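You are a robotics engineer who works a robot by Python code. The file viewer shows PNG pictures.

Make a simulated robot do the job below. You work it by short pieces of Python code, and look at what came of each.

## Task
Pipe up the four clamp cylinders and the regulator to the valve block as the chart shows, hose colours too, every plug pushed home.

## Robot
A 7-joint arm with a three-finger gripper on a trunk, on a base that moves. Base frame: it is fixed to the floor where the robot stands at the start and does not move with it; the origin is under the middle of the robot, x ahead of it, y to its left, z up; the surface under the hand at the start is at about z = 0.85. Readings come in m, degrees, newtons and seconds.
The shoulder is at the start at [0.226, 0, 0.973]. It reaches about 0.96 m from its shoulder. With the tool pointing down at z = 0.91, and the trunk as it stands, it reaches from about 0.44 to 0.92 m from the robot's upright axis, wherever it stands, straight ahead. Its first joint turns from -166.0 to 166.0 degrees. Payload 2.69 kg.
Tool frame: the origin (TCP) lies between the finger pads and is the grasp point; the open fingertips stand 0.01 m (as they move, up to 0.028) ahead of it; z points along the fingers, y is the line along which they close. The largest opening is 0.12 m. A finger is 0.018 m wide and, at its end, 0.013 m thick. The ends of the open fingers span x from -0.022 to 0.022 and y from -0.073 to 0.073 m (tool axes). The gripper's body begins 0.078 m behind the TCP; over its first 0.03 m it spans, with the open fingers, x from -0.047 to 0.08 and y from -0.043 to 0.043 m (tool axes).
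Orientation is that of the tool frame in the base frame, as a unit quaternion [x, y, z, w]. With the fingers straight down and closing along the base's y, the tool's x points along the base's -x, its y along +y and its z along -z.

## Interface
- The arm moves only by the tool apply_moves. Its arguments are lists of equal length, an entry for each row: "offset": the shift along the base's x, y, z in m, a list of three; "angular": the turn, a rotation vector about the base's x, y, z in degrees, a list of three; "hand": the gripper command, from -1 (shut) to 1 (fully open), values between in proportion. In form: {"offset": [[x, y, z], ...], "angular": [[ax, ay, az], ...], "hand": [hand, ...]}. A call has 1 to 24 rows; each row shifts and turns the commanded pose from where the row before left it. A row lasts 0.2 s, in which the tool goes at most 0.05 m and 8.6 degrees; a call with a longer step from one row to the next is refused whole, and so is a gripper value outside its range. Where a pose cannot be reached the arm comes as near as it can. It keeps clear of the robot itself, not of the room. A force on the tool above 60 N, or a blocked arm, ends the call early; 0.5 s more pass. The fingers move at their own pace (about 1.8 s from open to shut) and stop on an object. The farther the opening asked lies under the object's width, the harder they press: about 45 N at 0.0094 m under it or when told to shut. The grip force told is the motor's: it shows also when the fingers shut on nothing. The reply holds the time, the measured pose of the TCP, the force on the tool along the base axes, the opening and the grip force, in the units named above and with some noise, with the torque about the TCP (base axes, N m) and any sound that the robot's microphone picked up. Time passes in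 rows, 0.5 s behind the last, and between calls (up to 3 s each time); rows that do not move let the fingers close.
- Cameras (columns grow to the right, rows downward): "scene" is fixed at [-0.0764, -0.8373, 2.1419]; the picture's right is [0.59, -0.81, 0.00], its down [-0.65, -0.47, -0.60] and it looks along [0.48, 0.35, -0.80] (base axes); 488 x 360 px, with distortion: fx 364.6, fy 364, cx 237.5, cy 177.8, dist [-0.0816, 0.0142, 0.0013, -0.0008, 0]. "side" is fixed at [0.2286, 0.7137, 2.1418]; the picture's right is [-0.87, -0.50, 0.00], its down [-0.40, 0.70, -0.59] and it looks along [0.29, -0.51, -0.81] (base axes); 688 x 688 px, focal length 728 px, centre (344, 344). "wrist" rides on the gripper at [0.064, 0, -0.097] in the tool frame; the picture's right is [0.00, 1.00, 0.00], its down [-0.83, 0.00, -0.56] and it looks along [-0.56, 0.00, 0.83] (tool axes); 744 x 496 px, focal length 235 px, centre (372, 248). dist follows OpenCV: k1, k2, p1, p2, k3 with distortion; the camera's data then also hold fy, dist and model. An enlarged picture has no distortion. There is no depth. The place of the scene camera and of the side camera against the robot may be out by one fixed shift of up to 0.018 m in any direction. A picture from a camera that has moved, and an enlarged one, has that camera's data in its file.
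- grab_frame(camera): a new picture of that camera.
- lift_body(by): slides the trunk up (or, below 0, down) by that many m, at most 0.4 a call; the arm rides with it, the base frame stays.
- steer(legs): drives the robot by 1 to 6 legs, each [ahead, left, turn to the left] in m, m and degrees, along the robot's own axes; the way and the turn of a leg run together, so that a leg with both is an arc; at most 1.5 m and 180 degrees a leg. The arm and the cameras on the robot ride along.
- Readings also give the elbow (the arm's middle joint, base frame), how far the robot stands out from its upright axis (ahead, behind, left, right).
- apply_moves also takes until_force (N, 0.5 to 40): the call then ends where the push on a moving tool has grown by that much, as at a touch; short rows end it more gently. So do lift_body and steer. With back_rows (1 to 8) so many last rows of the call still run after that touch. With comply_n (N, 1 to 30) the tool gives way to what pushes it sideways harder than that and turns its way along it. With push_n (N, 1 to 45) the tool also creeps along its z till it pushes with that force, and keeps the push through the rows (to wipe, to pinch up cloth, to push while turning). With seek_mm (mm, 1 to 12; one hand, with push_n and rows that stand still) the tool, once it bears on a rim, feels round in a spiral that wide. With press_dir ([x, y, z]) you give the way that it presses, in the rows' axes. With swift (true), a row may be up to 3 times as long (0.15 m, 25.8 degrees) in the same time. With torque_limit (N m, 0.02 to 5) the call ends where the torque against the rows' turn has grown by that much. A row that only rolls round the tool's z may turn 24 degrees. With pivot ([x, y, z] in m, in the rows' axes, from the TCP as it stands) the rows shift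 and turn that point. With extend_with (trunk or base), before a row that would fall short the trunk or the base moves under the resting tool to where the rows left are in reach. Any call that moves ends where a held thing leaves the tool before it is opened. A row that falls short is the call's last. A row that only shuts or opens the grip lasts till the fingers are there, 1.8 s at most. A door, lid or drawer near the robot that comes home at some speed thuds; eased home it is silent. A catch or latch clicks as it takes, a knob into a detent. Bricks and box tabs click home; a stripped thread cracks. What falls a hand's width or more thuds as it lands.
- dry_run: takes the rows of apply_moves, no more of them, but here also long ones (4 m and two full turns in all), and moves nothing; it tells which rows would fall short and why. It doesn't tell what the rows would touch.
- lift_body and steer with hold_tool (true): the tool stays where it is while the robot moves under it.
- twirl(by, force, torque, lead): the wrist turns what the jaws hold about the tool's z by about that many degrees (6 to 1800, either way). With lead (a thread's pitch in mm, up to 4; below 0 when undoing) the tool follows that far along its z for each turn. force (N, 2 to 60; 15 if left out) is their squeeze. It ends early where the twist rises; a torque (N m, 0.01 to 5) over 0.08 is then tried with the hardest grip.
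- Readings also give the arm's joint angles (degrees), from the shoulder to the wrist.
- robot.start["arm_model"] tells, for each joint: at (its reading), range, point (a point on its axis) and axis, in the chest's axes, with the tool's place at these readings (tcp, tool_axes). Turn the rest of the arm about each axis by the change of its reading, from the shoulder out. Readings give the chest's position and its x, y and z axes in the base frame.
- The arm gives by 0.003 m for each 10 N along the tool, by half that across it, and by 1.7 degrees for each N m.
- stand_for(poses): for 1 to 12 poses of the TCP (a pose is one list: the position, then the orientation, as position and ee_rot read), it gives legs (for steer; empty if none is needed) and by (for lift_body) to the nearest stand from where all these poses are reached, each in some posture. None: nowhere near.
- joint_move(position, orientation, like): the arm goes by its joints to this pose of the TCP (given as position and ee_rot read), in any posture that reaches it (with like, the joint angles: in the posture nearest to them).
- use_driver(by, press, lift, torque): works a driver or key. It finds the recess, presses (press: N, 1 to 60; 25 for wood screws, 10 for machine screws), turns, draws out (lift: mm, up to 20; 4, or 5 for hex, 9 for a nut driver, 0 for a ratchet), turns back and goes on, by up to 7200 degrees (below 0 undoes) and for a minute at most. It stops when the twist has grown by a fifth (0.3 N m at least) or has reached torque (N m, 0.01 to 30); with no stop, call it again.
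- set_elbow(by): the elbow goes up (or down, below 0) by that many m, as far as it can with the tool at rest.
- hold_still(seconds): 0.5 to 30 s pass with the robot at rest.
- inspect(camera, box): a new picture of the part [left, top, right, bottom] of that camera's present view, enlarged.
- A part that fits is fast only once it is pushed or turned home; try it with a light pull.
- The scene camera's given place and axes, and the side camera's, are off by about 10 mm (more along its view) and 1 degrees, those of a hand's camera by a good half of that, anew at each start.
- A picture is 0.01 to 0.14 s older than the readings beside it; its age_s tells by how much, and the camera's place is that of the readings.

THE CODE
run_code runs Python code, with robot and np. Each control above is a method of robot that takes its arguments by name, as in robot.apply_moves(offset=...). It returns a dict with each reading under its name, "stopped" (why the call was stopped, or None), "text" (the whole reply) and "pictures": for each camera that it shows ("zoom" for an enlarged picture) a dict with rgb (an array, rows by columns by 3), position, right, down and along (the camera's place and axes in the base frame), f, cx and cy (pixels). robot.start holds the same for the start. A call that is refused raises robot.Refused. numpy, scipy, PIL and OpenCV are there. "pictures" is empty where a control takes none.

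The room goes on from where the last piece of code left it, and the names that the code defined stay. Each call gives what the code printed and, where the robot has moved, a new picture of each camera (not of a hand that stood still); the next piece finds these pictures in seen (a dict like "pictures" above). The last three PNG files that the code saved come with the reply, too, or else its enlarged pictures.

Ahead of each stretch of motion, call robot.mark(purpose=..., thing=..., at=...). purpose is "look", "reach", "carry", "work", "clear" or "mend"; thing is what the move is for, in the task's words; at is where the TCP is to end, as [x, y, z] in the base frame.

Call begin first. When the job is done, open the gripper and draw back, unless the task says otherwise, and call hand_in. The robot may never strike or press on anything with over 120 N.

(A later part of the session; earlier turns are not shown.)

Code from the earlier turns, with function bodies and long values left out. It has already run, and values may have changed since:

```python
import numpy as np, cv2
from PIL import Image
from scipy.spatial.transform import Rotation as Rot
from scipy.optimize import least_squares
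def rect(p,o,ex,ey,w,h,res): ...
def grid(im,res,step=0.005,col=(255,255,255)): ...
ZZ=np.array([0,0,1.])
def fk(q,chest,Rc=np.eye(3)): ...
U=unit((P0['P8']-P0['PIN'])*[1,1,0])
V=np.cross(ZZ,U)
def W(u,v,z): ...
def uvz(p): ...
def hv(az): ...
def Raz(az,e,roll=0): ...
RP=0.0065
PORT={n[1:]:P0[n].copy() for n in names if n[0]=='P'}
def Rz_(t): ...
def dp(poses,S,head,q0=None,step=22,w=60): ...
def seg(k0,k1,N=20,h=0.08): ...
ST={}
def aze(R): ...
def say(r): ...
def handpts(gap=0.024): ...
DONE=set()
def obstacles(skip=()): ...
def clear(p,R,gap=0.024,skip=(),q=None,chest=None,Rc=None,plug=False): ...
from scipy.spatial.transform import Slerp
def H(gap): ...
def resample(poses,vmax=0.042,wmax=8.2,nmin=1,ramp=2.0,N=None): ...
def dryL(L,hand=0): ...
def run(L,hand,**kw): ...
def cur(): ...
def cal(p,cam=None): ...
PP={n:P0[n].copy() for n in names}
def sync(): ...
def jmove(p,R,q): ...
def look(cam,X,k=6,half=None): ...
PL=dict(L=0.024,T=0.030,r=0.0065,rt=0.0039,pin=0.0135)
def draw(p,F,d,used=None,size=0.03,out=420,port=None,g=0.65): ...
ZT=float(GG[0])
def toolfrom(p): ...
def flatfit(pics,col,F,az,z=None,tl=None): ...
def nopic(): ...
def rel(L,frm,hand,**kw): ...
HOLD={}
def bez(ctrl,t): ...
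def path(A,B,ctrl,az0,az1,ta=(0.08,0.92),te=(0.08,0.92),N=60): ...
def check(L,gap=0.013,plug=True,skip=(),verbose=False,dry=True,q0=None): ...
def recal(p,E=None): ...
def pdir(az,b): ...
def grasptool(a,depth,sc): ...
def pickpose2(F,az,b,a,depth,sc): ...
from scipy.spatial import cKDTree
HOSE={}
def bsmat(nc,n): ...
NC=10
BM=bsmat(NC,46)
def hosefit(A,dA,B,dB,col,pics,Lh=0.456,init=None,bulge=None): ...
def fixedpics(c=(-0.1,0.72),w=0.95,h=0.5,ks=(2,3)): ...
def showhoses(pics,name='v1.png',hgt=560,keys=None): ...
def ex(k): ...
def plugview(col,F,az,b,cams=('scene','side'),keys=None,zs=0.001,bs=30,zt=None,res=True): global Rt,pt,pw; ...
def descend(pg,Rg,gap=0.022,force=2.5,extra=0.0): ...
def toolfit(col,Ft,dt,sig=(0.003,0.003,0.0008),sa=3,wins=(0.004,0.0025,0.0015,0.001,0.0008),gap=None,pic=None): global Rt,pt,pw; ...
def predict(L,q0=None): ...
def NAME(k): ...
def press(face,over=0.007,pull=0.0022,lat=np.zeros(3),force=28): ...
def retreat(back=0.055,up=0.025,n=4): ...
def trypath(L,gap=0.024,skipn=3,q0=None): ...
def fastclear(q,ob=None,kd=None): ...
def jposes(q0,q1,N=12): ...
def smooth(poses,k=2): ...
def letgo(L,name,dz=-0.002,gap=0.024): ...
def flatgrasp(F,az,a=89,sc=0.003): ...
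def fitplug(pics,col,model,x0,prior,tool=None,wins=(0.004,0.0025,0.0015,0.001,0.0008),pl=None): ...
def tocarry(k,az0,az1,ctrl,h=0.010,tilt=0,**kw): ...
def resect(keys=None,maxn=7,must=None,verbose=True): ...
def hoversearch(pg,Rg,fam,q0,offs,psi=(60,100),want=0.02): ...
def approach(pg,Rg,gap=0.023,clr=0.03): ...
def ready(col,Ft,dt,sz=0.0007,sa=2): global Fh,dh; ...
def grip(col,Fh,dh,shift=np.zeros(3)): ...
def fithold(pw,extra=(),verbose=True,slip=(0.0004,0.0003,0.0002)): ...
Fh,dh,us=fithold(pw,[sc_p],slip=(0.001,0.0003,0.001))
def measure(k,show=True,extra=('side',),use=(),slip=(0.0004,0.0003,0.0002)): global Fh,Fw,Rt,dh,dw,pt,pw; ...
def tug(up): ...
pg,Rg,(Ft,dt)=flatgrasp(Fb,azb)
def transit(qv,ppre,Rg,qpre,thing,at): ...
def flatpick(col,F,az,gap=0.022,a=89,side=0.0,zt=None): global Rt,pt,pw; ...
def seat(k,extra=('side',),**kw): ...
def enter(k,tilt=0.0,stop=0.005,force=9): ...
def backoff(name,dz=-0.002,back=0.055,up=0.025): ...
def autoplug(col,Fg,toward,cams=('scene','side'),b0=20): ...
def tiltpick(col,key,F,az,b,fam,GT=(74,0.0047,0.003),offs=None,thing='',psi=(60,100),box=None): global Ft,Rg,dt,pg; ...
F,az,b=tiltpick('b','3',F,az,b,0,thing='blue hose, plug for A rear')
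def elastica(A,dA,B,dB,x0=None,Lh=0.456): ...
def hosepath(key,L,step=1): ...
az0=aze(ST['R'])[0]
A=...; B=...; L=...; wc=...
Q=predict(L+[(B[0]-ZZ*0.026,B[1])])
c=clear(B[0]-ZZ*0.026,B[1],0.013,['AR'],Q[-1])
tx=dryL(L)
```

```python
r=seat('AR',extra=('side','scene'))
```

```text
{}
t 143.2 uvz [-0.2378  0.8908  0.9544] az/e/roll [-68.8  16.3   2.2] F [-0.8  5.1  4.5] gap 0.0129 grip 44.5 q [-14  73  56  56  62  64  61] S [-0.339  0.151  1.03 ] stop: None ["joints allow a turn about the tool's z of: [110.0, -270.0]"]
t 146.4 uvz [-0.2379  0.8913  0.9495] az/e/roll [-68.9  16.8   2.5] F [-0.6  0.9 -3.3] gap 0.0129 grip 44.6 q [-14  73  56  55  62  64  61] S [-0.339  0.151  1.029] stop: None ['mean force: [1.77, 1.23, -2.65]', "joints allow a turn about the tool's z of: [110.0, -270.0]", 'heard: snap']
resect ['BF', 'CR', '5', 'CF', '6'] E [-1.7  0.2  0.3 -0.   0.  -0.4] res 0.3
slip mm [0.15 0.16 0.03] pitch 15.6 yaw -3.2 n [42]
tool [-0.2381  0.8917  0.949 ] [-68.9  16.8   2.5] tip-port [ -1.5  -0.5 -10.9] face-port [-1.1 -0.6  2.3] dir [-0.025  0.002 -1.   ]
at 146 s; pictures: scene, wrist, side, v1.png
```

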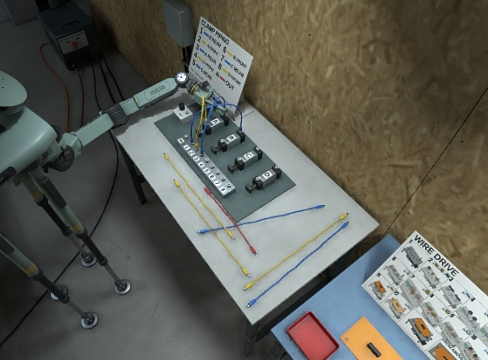

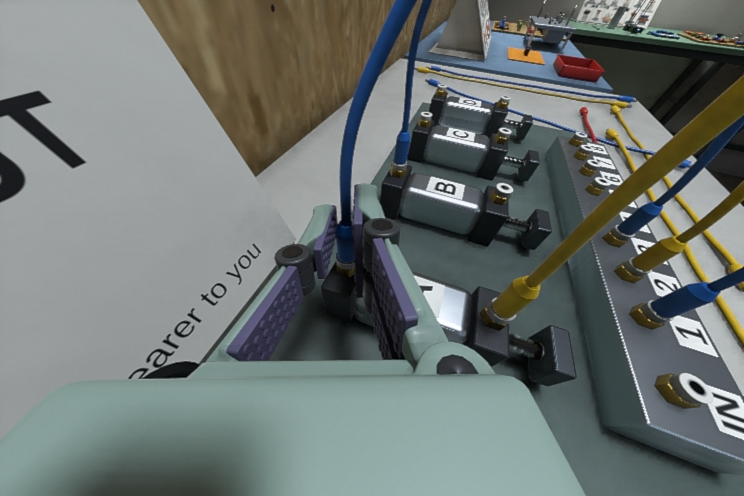

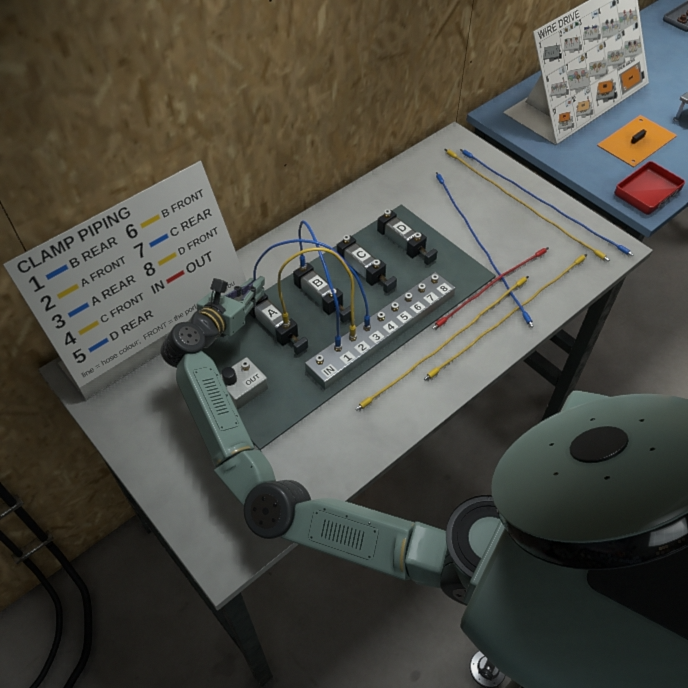

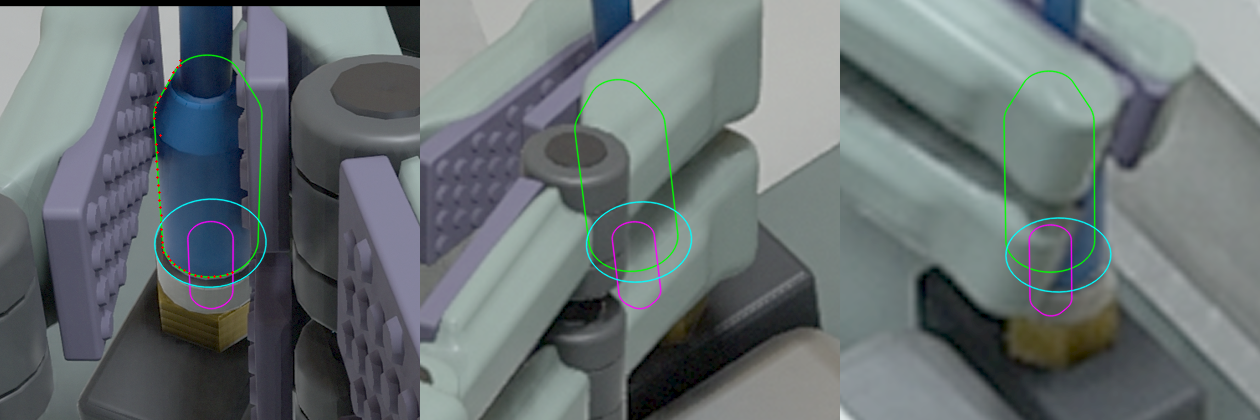

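```python
DONE.add('AR')
def kflat(n,az): F=np.r_[(PP['G'+n]-hv(az)*0.0145)[:2],ZT+RP]; return (n,flatgrasp(F,az)[0],az,91)
def ktilt(n,u,v,az): return (n,pickpose2(W(u,v,0.856),az,19,74,0.0047,0.003)[0],az,87)
def kin(k,az,e):
    R=Raz(az,e); return (k,PORT[k]+ZZ*0.012-R@grasptool(90-e,0.005,0.003)[0],az,e)
JOBS=[(kflat('RL',-90),kin('OUT',5,1)),(ktilt('RR',-0.24,0.55,25),kin('IN',-25,18)),(kflat('Y2L',-90),kin('6',-35,1)),(ktilt('Y2R',0.35,0.56,60),kin('BF',60,20)),
      (kflat('B3F',-22),kin('CR',30,2)),(kflat('Y3L',-90),kin('4',-15,1)),(ktilt('Y3R',0.3,0.55,50),kin('CF',45,20)),(ktilt('B3B',0.39,0.93,110),kin('7',-15,18)),
      (kflat('Y4F',0),kin('8',-20,1)),(ktilt('Y4B',0.45,0.77,110),kin('DF',40,20)),(kflat('B4F',0),kin('5',-12,1)),(ktilt('B4B',0.36,0.69,95),kin('DR',55,18))]
def evalstand(S,head,verbose=False):
    out=[]
    for a,b in JOBS:
        r=dp(seg(a,b,16,0.06),S,head,step=30)
        if r is None: out.append(None); continue
        tot,q,m,ps=min(r,key=lambda x:x[0]+(3000 if x[3][0]<0 else 0)); out.append(None if tot>1e5 else (round(tot),round(m),'L' if ps[0]>0 else 'R'))
        if verbose: print(a[0],b[0],out[-1],q[0].round().astype(int),q[-1].round().astype(int),round(ps[0]),round(ps[-1]))
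    return out
for su,sv in [(0.25,0.2),(0.3,0.24),(0.34,0.24),(0.3,0.2)]:
    print(su,sv,evalstand(W(su,sv,1.028),15))
evalstand(W(0.32,0.245,1.028),15,True);
```

```text
0.25 0.2 [(90, 20, 'L'), (69, 15, 'L'), (106, 16, 'L'), (86, 11, 'L'), (181, 7, 'L'), (95, 15, 'L'), (63, 12, 'L'), None, None, (281, 6, 'L'), None, (64, 10, 'R')]
0.3 0.24 [(100, 17, 'L'), (68, 14, 'L'), (107, 16, 'L'), (88, 12, 'L'), (280, 3, 'L'), (95, 14, 'L'), (73, 10, 'L'), (438, 8, 'L'), None, (301, 5, 'L'), None, (64, 11, 'R')]
0.34 0.24 [None, (77, 15, 'L'), (116, 16, 'L'), (79, 11, 'L'), (220, 5, 'R'), (97, 14, 'L'), (68, 11, 'L'), (414, 11, 'L'), None, (246, 7, 'L'), None, (56, 13, 'R')]
0.3 0.2 [(105, 17, 'L'), (73, 14, 'L'), (113, 15, 'L'), (77, 12, 'L'), (173, 9, 'L'), (96, 15, 'L'), (56, 16, 'L'), None, None, (236, 6, 'L'), None, (53, 14, 'R')]
RL OUT (107, 16, 'L') [-60 101  84 116  78  91  66] [-45  68  35  38  66  54  77] 84 148
RR IN (70, 14, 'L') [-58  90  74  62  98 101   5] [-49  66  26  50  82  93  67] 104 156
Y2L 6 (110, 15, 'L') [-64 108  99  78  72  85 111] [-82  79  94 104  11  46  91] 72 96
Y2R BF (89, 11, 'L') [ -34  105   79  136 -106  -89   50] [-47  99  95 108 -27 -85  84] 80 80
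B3F CR (265, 3, 'R') [ 87 104 -76 144 110 -86 -67] [ 70  84 -96 112  -8 -46 -88] -80 -92
Y3L 4 (96, 16, 'L') [-76  94  80 113  83  98  85] [-79  42  60 107  74  56  48] 92 144
Y3R CF (78, 9, 'L') [ -44  105   78  138 -106  -88   68] [-46 100  93 124 -26 -87  83] 80 80
B3B 7 (417, 9, 'L') [ 15  98  89  46 -93 -98  42] [-86 109 101 129 -25   8 109] 88 68
Y4F 8 None [  -2   90   74  137   77  101 -103] [-80  22  63 131  94  65  34] 96 160
Y4B DF (275, 6, 'L') [  -2  107   93   94 -106  -89   12] [-31 111  98 130 -35 -95  68] 76 68
B4F 5 None [  10   90   74  134   78  101 -113] [-65  25  40 118  93  68  40] 96 164
B4B DR (59, 13, 'R') [ 92  88 -75 114 -84 102 -40] [ 86  74 -75 100 -85  37 -19] -100 -112
at 146 s; pictures: none, as the robot has not moved
```

```python
pics=fixedpics((-0.15,0.78),0.34,0.32)+[cal(ST['w'])]
HOSE['3']=hosefit(*ex('3'),*ex('AR'),'b',pics,bulge=U*0.02); HOSE['2']=hosefit(*ex('2'),*ex('AF'),'y',pics); HOSE['1']=hosefit(*ex('1'),*ex('BR'),'b',pics)
for k in '123': print(uvz(HOSE[k][::5]).round(3).tolist())
showhoses(pics,hgt=330)
SR=W(0.31,0.215,1.028); TURN=12.0
axis0=np.r_[ST['r']['robot x, y, heading'][:2],0]; off0=ST['S']-axis0
axis1=SR-Rz_(np.radians(TURN))@off0; D=axis1-axis0; th=np.radians(TURN); leg=Rz_(-th/2)@D/np.sinc(th/2/np.pi); print(leg.round(3))
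def ride(t): a=th*t; return axis0+Rz_(a/2)@leg*t*np.sinc(a/2/np.pi),Rz_(a)
Fr=np.r_[(PP['GRL']-hv(-90)*0.0145)[:2],ZT+RP]; pg,Rg,(Ft,dt)=flatgrasp(Fr,-90)
ph=pg+ZZ*0.075-V*0.035; o1,R1=ride(1); P1=(axis0+R1.T@(ph-o1),R1.T@Rg); print(uvz(P1[0]).round(3),np.round(aze(P1[1])))
A=cur(); bk=-A[1][:,2]; az0=aze(A[1])[0]
Lr=resample(path(A,P1,[A[0]+bk*0.14,W(-0.42,0.76,1.04),P1[0]+ZZ*0.07],az0,-102,ta=(0.25,1),te=(0.15,0.95)),vmax=0.04); Q,wc,m=trypath(Lr,skipn=2); print(len(Lr),Q[-1].round(),wc,m)
kd=cKDTree(np.vstack(list(HOSE.values()))); ob=obstacles(); ch,Rc=ST['chest'].copy(),ST['Rc'].copy(); out=[]
for t in np.linspace(0,1,21):
    o,Rr=ride(t); ST['chest']=o+Rr@(ch-axis0); ST['Rc']=Rr@Rc; c,p=fastclear(Q[-1],ob,kd); out.append((round(c*1000),uvz(p)[:2].round(2).tolist()))
ST['chest'],ST['Rc']=ch,Rc; print(out[::2])
```

```text
[[-0.173, 0.683, 0.933], [-0.17, 0.685, 0.983], [-0.167, 0.696, 1.033], [-0.16, 0.724, 1.073], [-0.144, 0.767, 1.095], [-0.125, 0.814, 1.098], [-0.107, 0.859, 1.084], [-0.094, 0.889, 1.047], [-0.091, 0.899, 0.996], [-0.093, 0.897, 0.946]]
[[-0.132, 0.683, 0.933], [-0.129, 0.688, 0.983], [-0.121, 0.698, 1.032], [-0.121, 0.715, 1.08], [-0.143, 0.74, 1.117], [-0.182, 0.768, 1.123], [-0.216, 0.787, 1.094], [-0.229, 0.796, 1.047], [-0.226, 0.797, 0.996], [-0.223, 0.794, 0.946]]
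[[-0.091, 0.683, 0.933], [-0.092, 0.691, 0.983], [-0.096, 0.709, 1.03], [-0.108, 0.736, 1.072], [-0.129, 0.772, 1.1], [-0.157, 0.813, 1.101], [-0.183, 0.851, 1.08], [-0.203, 0.879, 1.042], [-0.217, 0.894, 0.996], [-0.223, 0.897, 0.946]]
[-0.209 -0.667 -0.001]
[-0.496  0.548  0.954] [-102.   91.    0.]
15 [-59.  94.  68. 114.  78. 109.  63.] (25, 'elb', 'table', 2) 5
[(77, [-0.5, 0.55]), (77, [-0.44, 0.54]), (77, [-0.38, 0.54]), (76, [-0.32, 0.54]), (76, [-0.27, 0.54]), (76, [-0.21, 0.54]), (76, [-0.15, 0.55]), (74, [-0.1, 0.55]), (69, [-0.04, 0.56]), (63, [0.02, 0.56]), (57, [0.07, 0.57])]
at 146 s; pictures: v1.png
```

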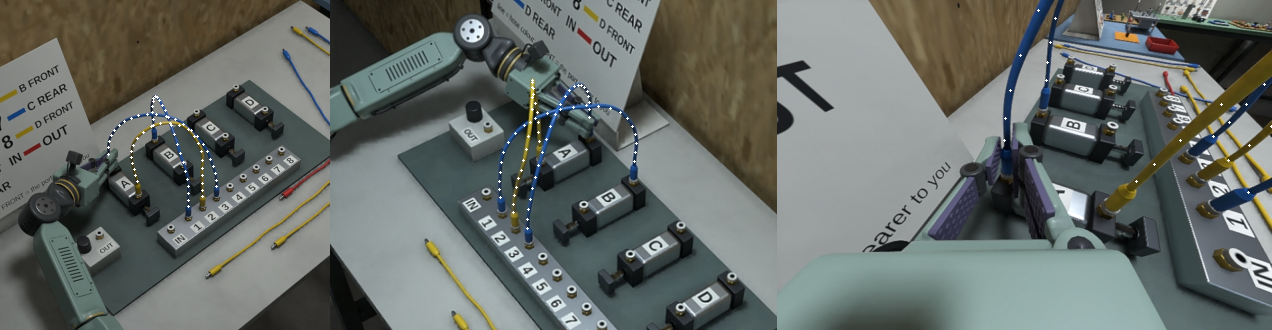

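```python
Lr=resample(path(A,P1,[A[0]+bk*0.10+ZZ*0.02,W(-0.40,0.78,1.07),P1[0]+ZZ*0.07],az0,-102,ta=(0.3,1),te=(0.05,0.9)),vmax=0.04); Q,wc,m=trypath(Lr,skipn=2); print(len(Lr),Q[-1].round(),wc,m,[round(fk(q,ST['chest'],ST['Rc'])[2][3][2],3) for q in Q[:6]])
tx=dryL(Lr); print(tx)
if wc[0]>20 and tx.startswith('every'):
    letgo(Lr,'blue hose plug in A rear',dz=-0.0012)
    if np.linalg.norm(ST['p']-P1[0])<0.01:
        robot.mark(purpose='reach',thing='red hose, plug for regulator OUT',at=pg.tolist())
        say(robot.steer(legs=[[float(leg[0]),float(leg[1]),TURN]])); sync(); print(ST['head'],ST['r']['robot x, y, heading'])
def plugcheck(keys,size=0.03):
    ims=[]
    for k in keys: ims.append(np.vstack([draw(look(c,PORT[k]+ZZ*0.012),PORT[k],-ZZ,size=size,out=230,port=PORT[k]) for c in ('side','scene')]))
    Image.fromarray(np.hstack(ims)).save('v1.png')
plugcheck(['1','2','3','AF','AR','BR'])
```

```text
15 [-59.  95.  68. 114.  77. 108.  63.] (44, 'fing', 'pAR', 2) 6 [np.float64(0.942), np.float64(0.95), np.float64(0.97), np.float64(0.992), np.float64(1.016), np.float64(1.038)]
every row is in reach
t 150.4 uvz [-0.4959  0.5468  0.955 ] az/e/roll [-102.    91.2    0.2] F [-0.2 -0.4  0.6] gap 0.024 grip 0.1 q [-62 105  75 114  71  98  66] S [-0.339  0.151  1.03 ] stop: None ["joints allow a turn about the tool's z of: [110.0, -240.0]"]
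t 156.1 uvz [0.0686 0.5637 0.9545] az/e/roll [-90.2  91.1   0.3] F [1.  0.8 0.9] gap 0.024 grip 0.1 q [-62 105  75 114  71  98  66] S [0.302 0.207 1.031] stop: None []
11.83583510959136 [-0.1199, -0.3976, 11.8]
at 156 s; pictures: scene, wrist, side, v1.png
```

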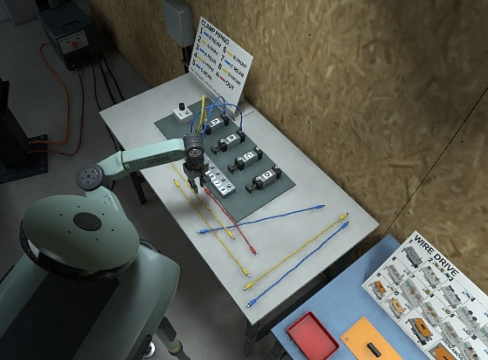

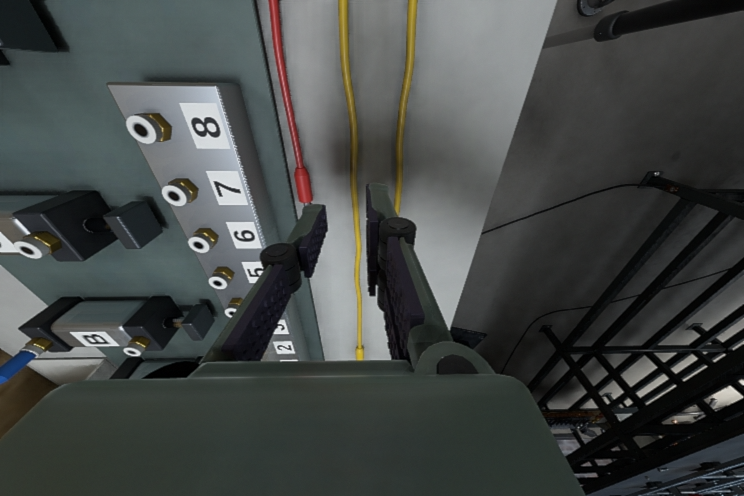

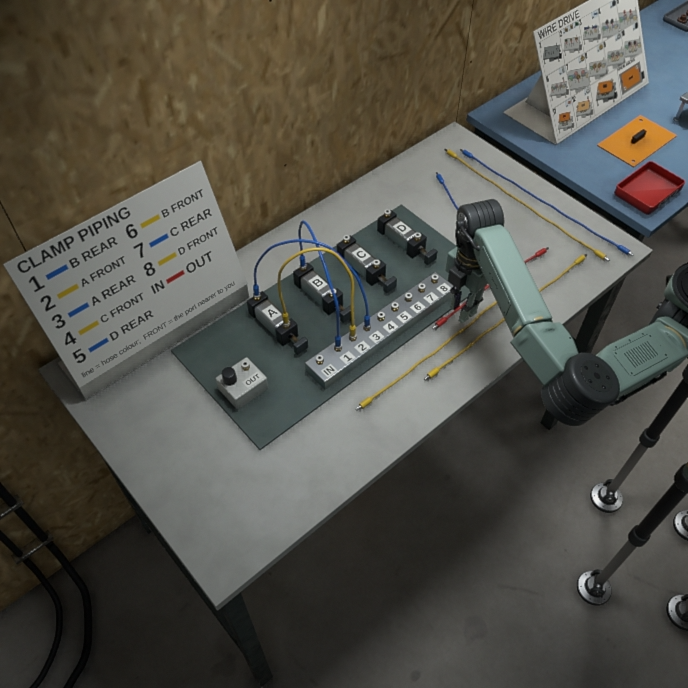

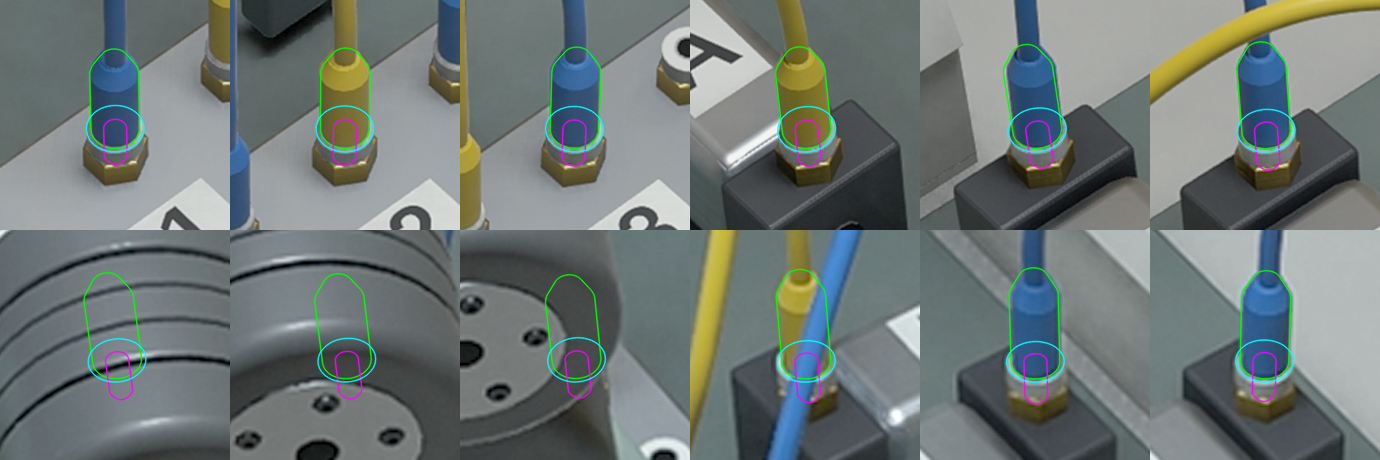

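```python
resect(maxn=6); pw=recal(look('wrist',Fr+hv(-90)*0.012)); pt,Rt=toolfrom(pw)
F,az,us=flatfit([pw],'r',Fr,-90,tl=(pt,Rt,ST['gap'])); print(uvz(F).round(4),az,len(us[0]),uvz(pt).round(4))
im=grid(rect(pw,W(0.07,0.612,0.8542),U,V,0.07,0.05,0.000125),0.000125)
Image.fromarray(np.hstack([draw(pw,F,-hv(az),us[0],out=400),im[:400]])).save('v1.png'); print(uvz(PP['C_fr']))
```

```text
resect ['8', '7', '6', '5', 'CF', 'BF'] E [ 0.1 -0.8 -1.4  0.2 -0.3 -0.3] res 0.4
[0.0494 0.6049 0.8559] -89.45716980784013 97 [0.0692 0.5626 0.9558]
[0.25653864 0.6180225  0.85424928]
at 156 s; pictures: v1.png
```

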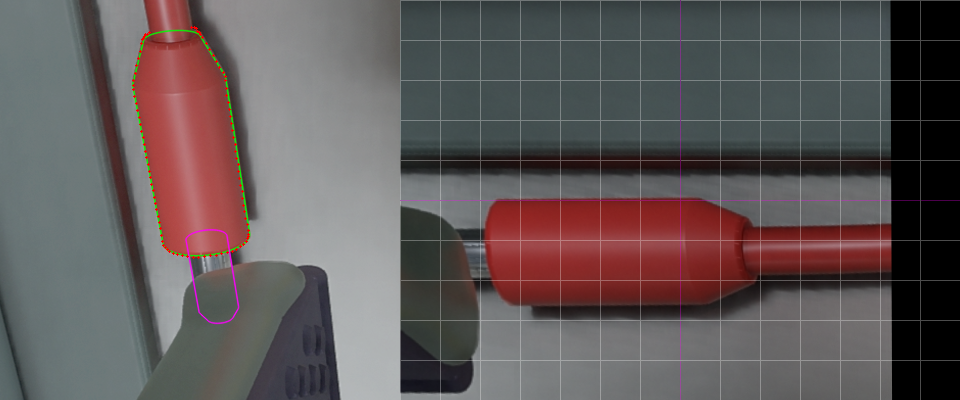

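```python
def sidepick(col,F,az,side,h1,gap=0.018,a=89,pre=None,push=None):
    """come down to tip height h1 (shifted by pre), slide by side, go down to the bench"""
    global pg,Rg,Ft,dt
    pg,Rg,(Ft,dt)=flatgrasp(F,az,a); pre=np.zeros(3) if pre is None else pre
    top=pg+pre+ZZ*(h1+0.006); h0=pt[2]-top[2]; sl=Slerp([0,1],Rot.from_matrix([Rt,Rg]))
    P=[(bez([pt,top+ZZ*h0,top+ZZ*h0,top],t),sl(min(1,t*1.6)).as_matrix()) for t in np.linspace(0,1,30)]
    L=resample(P,vmax=0.016,wmax=6,ramp=2.5); rel(L,(pt,Rt),H(gap))
    Fh,dh,u=toolfit(col,Rg.T@(F-top),dt,sig=(0.003,0.003,0.0007),sa=1); err=Rg@(Fh-Rg.T@(F-top)); print('err',(uvz(err)*1000).round(1)); err[2]=0
    n=max(2,int(np.ceil(np.linalg.norm(side)/0.003))); L=[(pg+pre+err+ZZ*(h1+0.002),Rg),(pg+pre+err+ZZ*h1,Rg)]+[(pg+pre+err+side*(i+1)/n+ZZ*h1,Rg) for i in range(n)]
    L+=[(pg+pre+err+side+ZZ*h,Rg) for h in (h1*0.55,0.0015,0.0005,-0.0003,-0.0011,-0.0019,-0.0027)]
    r=rel(L,(top,Rg),H(gap),until_force=2.5)
    ready(col,Ft+[0,0,0.0002]+(np.zeros(3) if push is None else Rg.T@push),dt,sz=0.00015,sa=3); return r
r=sidepick('r',F,az,-V*0.0102,0.0062,push=V*0.0025)
```

```text
t 158.1 uvz [0.0741 0.6053 0.8894] az/e/roll [-89.7  91.1  -0.1] F [0.8 0.2 0.6] gap 0.0182 grip 0.2 q [-56 101  83 111  78  93  64] S [0.302 0.207 1.031] stop: None ["joints allow a turn about the tool's z of: [110.0, -240.0]"]
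in tool mm [-25.3  -0.5  34.7] pitch -0.3 yaw 0.0 n 91 cost 8.9
err [-0.5  0.5  0.2]
t 159.2 uvz [0.0727 0.6052 0.8866] az/e/roll [-89.6  91.1  -0.1] F [-1.  -0.1  2.6] gap 0.0182 grip 0.0 q [-56 101  84 111  79  92  64] S [0.302 0.207 1.031] stop: stopped in row 3: the force on the tool changed by as much as was asked; the commanded pose now lies on the row's line, as far along as the tool got ["joints allow a turn about the tool's z of: [110.0, -240.0]", "stopped in row 3: the force on the tool changed by as much as was asked; the commanded pose now lies on the row's line, as far along as the tool got"]
in tool mm [-25.5  -3.9  22.8] pitch 0.6 yaw 0.2 n 13 cost 0.8
wanted [-25.   -2.5  22.8]
at 159 s; pictures: scene, wrist, side, v1.png
```

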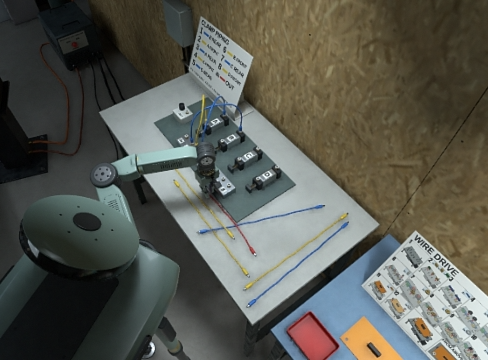

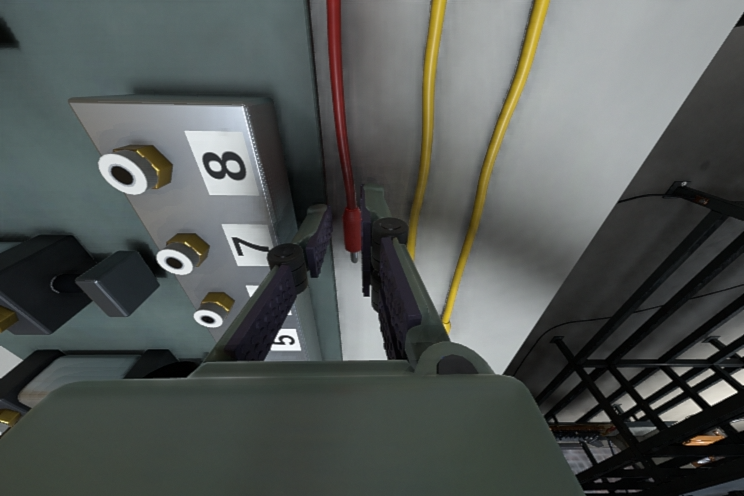

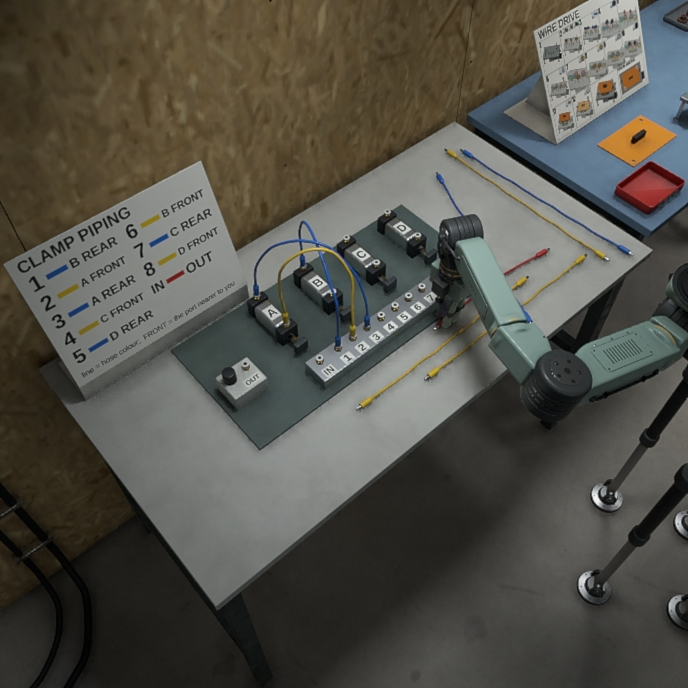

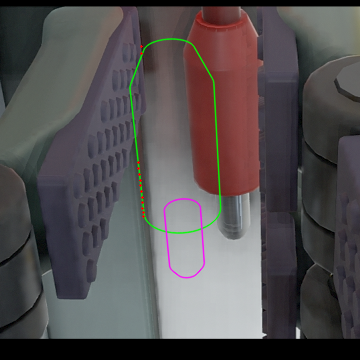

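```python
Fh,dh,u=toolfit('r',np.array([-0.0245,0.0015,0.030]),dt,sig=(0.003,0.003,0.002),sa=1)
resect(maxn=5); pw=recal(pw|{'raw':pw['raw']}); pt,Rt=toolfrom(pw); print('tool',uvz(pt).round(4),'plug',uvz(pt+Rt@Fh).round(4),'pg',uvz(pg).round(4))
im=grid(rect(pw,W(0.065,0.612,0.8555),U,V,0.05,0.04,0.000111),0.000111)
Image.fromarray(np.hstack([draw(pw,pt+Rt@Fh,Rt@dh,u,out=360),im[:360]])).save('v1.png')
```

```text
in tool mm [-23.1   4.   29.9] pitch 0.9 yaw 0.9 n 55 cost 4.3
resect ['8', '7', '6'] E [-0.7 -1.4 -0.5  0.3 -0.2  0.3] res 0.1
tool [0.0742 0.6053 0.8865] plug [0.0506 0.6012 0.857 ] pg [0.0748 0.6052 0.8781]
at 160 s; pictures: v1.png
```

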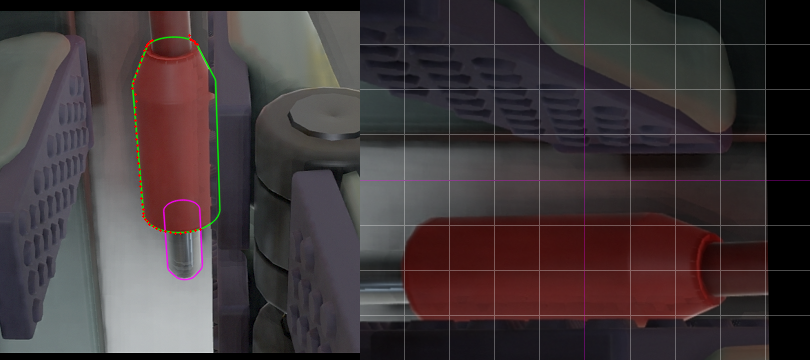

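```python
import inspect as _insp
names=[k for k,v in list(globals().items()) if callable(v) and getattr(v,'__module__',None) in ('__main__',None) and hasattr(v,'__code__')]
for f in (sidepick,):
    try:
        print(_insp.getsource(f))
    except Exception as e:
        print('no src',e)
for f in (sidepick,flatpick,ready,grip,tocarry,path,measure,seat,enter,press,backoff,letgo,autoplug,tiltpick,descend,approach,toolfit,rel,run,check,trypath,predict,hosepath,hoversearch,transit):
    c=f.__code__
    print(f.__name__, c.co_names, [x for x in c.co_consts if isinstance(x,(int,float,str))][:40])
sync()
print(uvz(ST['p']), aze(ST['R']), ST['q'])
```

```text
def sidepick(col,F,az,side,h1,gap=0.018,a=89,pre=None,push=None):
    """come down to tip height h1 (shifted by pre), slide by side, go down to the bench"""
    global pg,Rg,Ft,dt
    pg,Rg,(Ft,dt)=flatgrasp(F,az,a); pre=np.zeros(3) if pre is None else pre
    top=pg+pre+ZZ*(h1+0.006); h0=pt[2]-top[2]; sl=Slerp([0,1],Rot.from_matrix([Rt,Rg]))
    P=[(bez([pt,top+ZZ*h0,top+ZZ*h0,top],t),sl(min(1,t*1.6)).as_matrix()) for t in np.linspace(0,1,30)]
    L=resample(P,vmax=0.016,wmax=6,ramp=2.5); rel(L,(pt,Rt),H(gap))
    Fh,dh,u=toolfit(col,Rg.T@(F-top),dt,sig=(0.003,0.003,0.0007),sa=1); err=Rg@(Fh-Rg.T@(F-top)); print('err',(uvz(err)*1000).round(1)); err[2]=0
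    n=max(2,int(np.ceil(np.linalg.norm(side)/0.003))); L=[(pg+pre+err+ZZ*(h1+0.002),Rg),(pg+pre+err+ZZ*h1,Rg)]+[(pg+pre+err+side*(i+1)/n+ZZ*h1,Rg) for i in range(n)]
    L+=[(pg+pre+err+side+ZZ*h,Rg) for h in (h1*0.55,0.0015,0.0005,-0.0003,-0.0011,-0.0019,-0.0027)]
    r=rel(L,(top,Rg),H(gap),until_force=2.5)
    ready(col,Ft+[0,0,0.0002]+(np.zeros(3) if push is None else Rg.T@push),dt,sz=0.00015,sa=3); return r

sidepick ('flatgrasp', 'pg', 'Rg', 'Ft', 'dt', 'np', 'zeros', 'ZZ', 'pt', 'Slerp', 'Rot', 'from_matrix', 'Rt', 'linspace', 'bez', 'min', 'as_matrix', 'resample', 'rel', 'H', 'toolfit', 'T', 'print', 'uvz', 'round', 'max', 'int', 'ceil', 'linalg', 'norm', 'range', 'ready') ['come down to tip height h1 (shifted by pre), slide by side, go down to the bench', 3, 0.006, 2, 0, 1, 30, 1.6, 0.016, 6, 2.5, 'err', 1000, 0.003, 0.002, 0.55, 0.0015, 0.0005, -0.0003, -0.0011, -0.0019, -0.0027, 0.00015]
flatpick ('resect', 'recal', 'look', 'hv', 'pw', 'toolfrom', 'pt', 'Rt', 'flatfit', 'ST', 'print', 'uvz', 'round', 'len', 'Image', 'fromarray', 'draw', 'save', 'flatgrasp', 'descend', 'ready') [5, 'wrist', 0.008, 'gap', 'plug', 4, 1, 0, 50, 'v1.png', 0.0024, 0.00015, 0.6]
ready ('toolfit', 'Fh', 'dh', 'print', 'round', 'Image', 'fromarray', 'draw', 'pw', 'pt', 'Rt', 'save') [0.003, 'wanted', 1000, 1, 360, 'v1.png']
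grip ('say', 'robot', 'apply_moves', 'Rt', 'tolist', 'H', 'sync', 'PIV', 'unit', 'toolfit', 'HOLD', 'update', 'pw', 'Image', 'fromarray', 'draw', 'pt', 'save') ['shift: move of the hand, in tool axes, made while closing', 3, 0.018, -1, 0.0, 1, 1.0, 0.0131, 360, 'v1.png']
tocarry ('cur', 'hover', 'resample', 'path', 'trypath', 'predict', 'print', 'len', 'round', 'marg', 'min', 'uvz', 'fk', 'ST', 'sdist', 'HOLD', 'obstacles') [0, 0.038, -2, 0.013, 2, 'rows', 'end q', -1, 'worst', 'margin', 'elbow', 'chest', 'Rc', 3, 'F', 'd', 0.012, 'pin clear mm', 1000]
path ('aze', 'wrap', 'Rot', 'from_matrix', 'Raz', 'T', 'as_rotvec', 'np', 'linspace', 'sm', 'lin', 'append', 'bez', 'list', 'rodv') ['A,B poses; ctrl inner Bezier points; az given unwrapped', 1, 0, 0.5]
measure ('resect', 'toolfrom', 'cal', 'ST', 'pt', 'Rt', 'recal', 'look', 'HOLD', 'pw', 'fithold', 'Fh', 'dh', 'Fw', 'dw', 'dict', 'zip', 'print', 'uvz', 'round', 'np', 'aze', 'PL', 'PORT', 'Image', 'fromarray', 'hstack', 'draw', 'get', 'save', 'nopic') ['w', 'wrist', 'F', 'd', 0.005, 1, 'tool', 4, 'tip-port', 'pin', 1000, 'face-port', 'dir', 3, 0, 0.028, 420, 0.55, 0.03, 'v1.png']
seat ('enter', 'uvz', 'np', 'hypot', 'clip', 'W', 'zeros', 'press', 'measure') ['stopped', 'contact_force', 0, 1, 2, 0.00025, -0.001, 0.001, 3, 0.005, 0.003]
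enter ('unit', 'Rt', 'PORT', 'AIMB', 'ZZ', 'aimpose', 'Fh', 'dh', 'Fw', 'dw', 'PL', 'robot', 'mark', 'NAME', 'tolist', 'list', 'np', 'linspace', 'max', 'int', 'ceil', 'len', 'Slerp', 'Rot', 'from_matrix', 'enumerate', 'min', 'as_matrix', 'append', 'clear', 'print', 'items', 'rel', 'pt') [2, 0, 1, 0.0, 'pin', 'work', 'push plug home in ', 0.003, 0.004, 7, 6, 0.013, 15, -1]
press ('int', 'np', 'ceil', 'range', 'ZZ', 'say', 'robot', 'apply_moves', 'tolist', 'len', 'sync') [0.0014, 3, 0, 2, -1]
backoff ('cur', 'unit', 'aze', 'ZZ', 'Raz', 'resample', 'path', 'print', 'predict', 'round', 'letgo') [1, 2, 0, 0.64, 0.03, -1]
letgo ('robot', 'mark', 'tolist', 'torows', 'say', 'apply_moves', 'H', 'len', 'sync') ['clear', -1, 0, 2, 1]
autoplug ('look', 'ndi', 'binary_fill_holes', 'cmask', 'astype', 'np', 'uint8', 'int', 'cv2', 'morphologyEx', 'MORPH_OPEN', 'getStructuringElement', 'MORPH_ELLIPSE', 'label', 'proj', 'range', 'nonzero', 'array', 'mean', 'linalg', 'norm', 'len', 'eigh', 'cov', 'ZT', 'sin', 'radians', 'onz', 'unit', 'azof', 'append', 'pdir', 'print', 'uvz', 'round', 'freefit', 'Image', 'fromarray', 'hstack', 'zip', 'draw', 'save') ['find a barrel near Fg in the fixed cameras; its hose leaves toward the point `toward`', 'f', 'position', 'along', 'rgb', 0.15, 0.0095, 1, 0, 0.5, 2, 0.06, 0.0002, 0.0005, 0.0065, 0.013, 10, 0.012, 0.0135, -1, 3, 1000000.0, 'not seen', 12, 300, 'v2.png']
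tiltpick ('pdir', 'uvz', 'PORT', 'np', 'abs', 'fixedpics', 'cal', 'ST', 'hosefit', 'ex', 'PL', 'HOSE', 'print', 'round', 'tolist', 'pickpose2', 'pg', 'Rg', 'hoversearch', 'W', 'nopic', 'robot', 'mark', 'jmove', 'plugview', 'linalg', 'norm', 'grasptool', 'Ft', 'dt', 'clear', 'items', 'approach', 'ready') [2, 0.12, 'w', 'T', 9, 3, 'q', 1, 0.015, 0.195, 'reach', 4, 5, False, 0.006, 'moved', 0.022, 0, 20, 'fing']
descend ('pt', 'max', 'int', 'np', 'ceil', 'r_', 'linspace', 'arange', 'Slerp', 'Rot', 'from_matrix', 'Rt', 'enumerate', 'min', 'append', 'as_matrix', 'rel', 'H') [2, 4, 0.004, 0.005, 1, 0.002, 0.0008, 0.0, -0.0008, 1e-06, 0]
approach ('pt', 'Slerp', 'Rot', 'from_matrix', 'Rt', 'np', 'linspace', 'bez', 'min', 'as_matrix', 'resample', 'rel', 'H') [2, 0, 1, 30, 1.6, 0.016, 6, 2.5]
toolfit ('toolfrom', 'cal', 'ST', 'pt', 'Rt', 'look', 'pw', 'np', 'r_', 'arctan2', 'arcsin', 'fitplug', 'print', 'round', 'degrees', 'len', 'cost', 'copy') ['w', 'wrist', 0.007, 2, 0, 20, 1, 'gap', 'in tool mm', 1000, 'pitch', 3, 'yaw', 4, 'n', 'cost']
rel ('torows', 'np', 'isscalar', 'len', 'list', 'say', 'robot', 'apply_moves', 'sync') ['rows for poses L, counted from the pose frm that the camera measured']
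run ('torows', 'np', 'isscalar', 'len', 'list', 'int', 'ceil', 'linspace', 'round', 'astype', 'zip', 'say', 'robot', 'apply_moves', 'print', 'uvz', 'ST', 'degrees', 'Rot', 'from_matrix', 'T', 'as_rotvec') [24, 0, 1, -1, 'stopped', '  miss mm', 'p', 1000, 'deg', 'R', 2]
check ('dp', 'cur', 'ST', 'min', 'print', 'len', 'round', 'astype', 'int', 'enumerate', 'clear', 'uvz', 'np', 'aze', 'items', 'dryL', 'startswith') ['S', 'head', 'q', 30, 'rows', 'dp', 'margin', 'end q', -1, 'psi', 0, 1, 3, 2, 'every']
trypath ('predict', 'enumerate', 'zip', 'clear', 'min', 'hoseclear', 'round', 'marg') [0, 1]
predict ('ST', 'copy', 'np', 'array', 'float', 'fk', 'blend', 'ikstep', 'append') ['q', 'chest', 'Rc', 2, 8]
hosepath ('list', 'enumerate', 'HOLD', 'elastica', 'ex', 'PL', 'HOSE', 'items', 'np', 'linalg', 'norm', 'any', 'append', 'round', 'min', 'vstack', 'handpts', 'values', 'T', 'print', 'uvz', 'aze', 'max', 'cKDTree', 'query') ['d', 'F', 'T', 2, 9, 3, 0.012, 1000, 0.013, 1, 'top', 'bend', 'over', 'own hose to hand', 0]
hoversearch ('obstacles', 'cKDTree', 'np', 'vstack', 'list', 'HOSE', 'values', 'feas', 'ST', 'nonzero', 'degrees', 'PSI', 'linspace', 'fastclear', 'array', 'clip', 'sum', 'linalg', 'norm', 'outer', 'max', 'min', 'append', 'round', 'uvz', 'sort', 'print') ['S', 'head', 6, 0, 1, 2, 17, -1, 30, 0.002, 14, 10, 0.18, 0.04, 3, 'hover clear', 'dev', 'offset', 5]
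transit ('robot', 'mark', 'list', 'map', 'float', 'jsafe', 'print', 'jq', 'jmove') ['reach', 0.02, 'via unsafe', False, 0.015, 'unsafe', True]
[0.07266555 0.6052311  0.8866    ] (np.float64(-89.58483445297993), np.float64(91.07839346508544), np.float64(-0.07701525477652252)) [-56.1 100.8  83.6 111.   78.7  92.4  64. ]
at 160 s; pictures: none, as the robot has not moved
```

```python
from PIL import Image
pw=robot.grab_frame(camera='wrist')['pictures']['wrist']
Image.fromarray(pw['rgb']).resize((1488,992),Image.LANCZOS).save('v1.png')
ps=robot.grab_frame(camera='side')['pictures']['side']
Image.fromarray(ps['rgb']).resize((1032,1032),Image.LANCZOS).save('v2.png')
pc=robot.grab_frame(camera='scene')['pictures']['scene']
Image.fromarray(pc['rgb']).resize((1220,900),Image.LANCZOS).save('v3.png')
```

```text
at 160 s; pictures: v1.png, v2.png, v3.png
```

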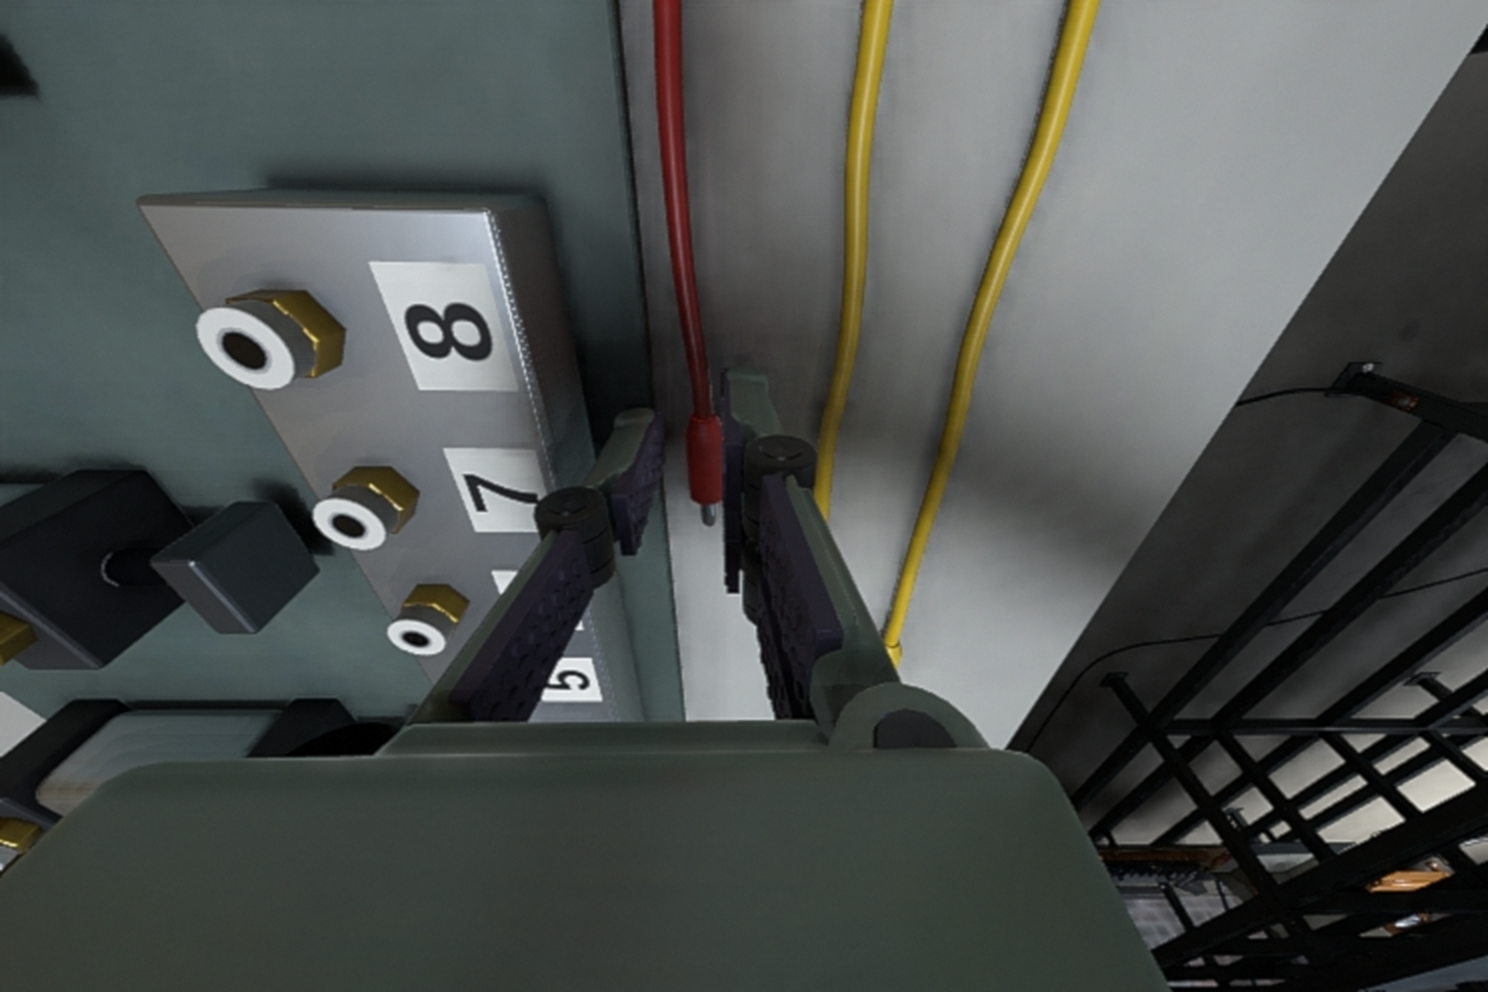

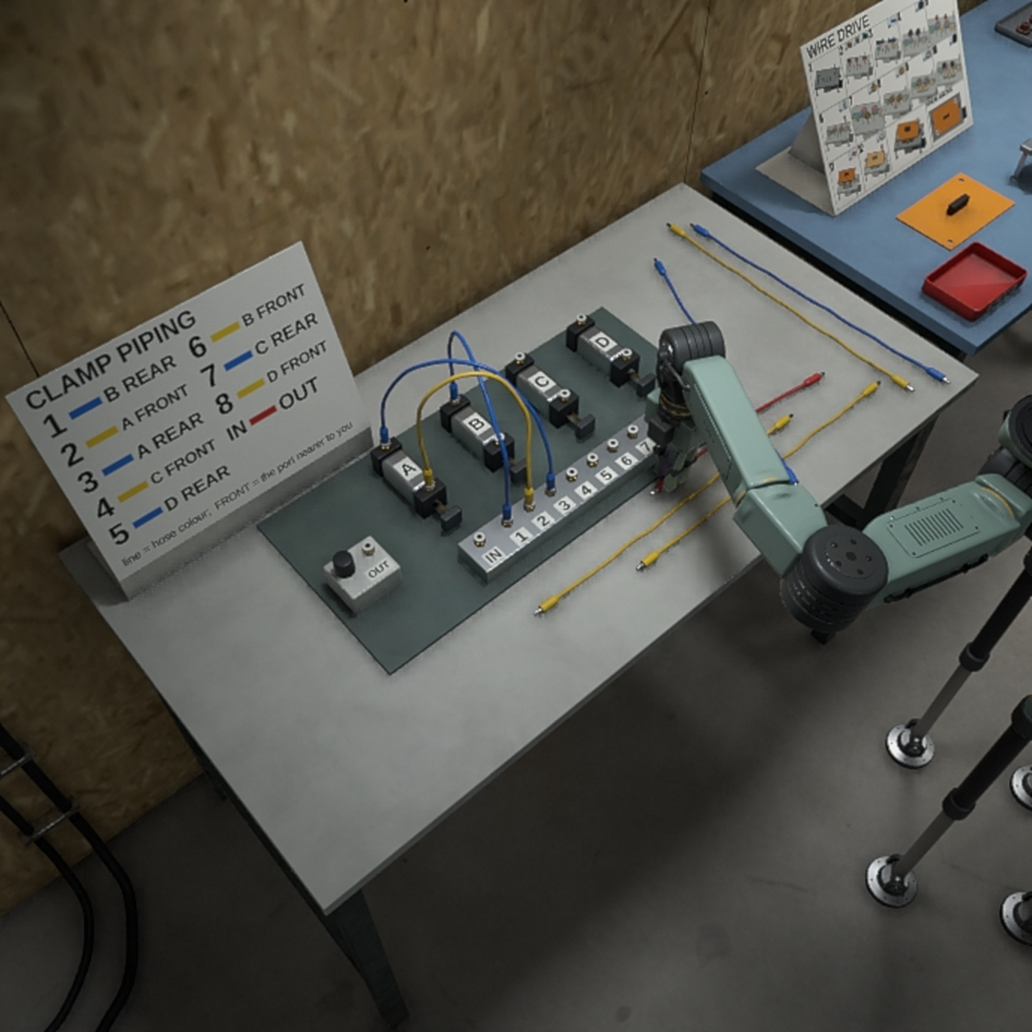

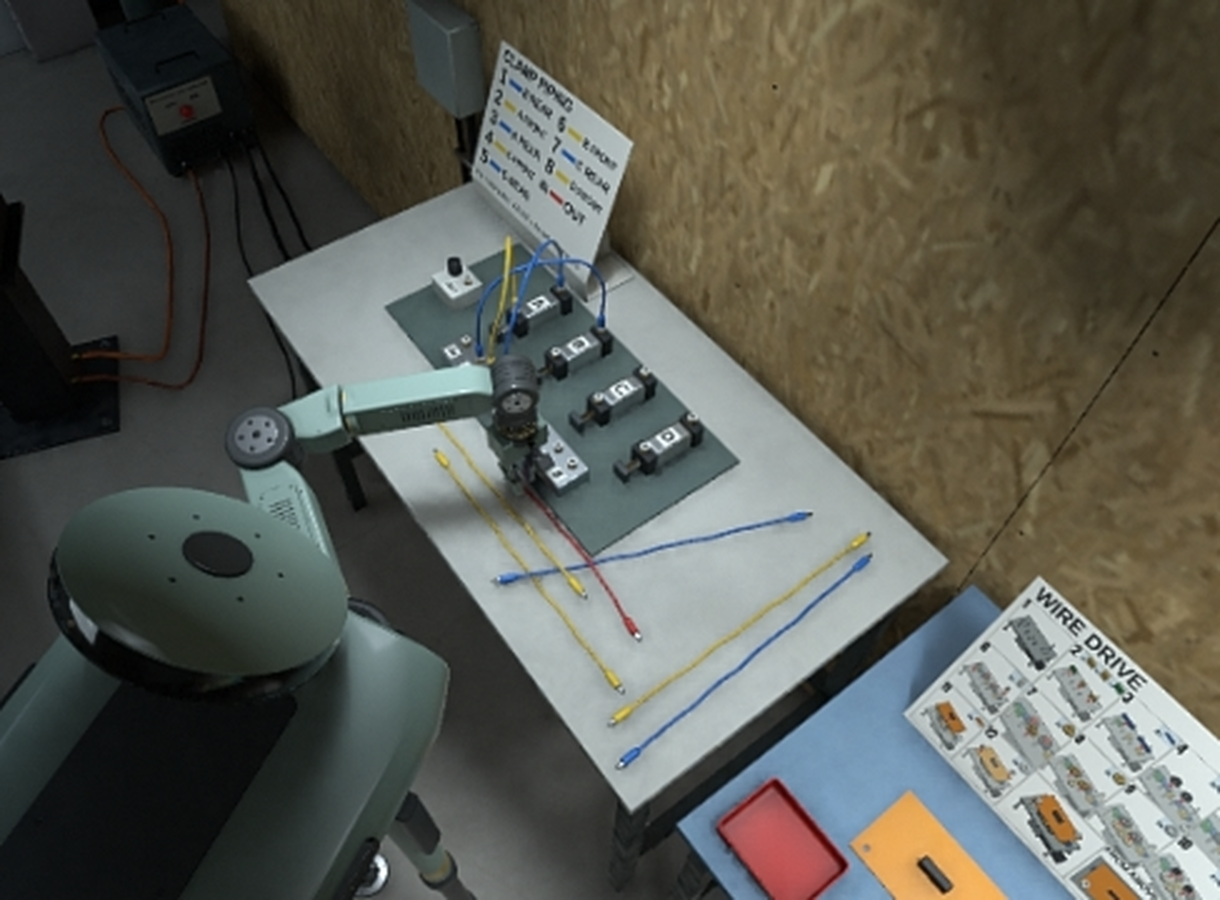

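```python
robot.mark(purpose='reach',thing='red hose plug for OUT',at=(pg-V*0.0115).tolist())
Fh,dh,u=toolfit('r',np.array([-0.023,0.004,0.030]),dt,sig=(0.003,0.003,0.001),sa=3)
print(uvz(pt),uvz(pg))
p0=pt.copy(); side=-V*0.0118
along=(Fh[0]-Ft[0])*Rt[:,0]; along[2]=0
tgt=p0+side+along; tgt[2]=pg[2]
L=[(p0+ZZ*0.0008+side*0.1,Rg)]+[(p0+ZZ*0.0008+(side+along)*s,Rg) for s in (0.4,0.7,0.95)]
L+=[(tgt+ZZ*h,Rg) for h in (0.0075,0.005,0.003,0.0015,0.0005,-0.0003,-0.0011,-0.0019,-0.0027)]
r=rel(L,(pt,Rt),H(0.018),until_force=2.5)
ready('r',Ft+[0,-0.002,0.0002],dt,sz=0.0003,sa=3)
print(uvz(pt))
```

```text
in tool mm [-23.    4.1  29.8] pitch 0.9 yaw 1.0 n 54 cost 2.4
[0.07271801 0.60456426 0.8868828 ] [0.07479798 0.6051726  0.8780948 ]
t 160.6 uvz [0.0726 0.6052 0.8866] az/e/roll [-89.6  91.1  -0.1] F [ 0.  -1.7  4.1] gap 0.0182 grip 0.0 q [-56 101  84 111  79  92  64] S [0.302 0.207 1.031] stop: stopped in row 2: the force on the tool changed by as much as was asked; the commanded pose now lies on the row's line, as far along as the tool got ["joints allow a turn about the tool's z of: [110.0, -240.0]", "stopped in row 2: the force on the tool changed by as much as was asked; the commanded pose now lies on the row's line, as far along as the tool got"]
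in tool mm [-25.   -4.   22.8] pitch 0.9 yaw -0.4 n 7 cost 0.3
wanted [-25.   -2.   22.8]
[0.07253764 0.60443358 0.8868767 ]
at 161 s; pictures: scene, wrist, side, v1.png
```

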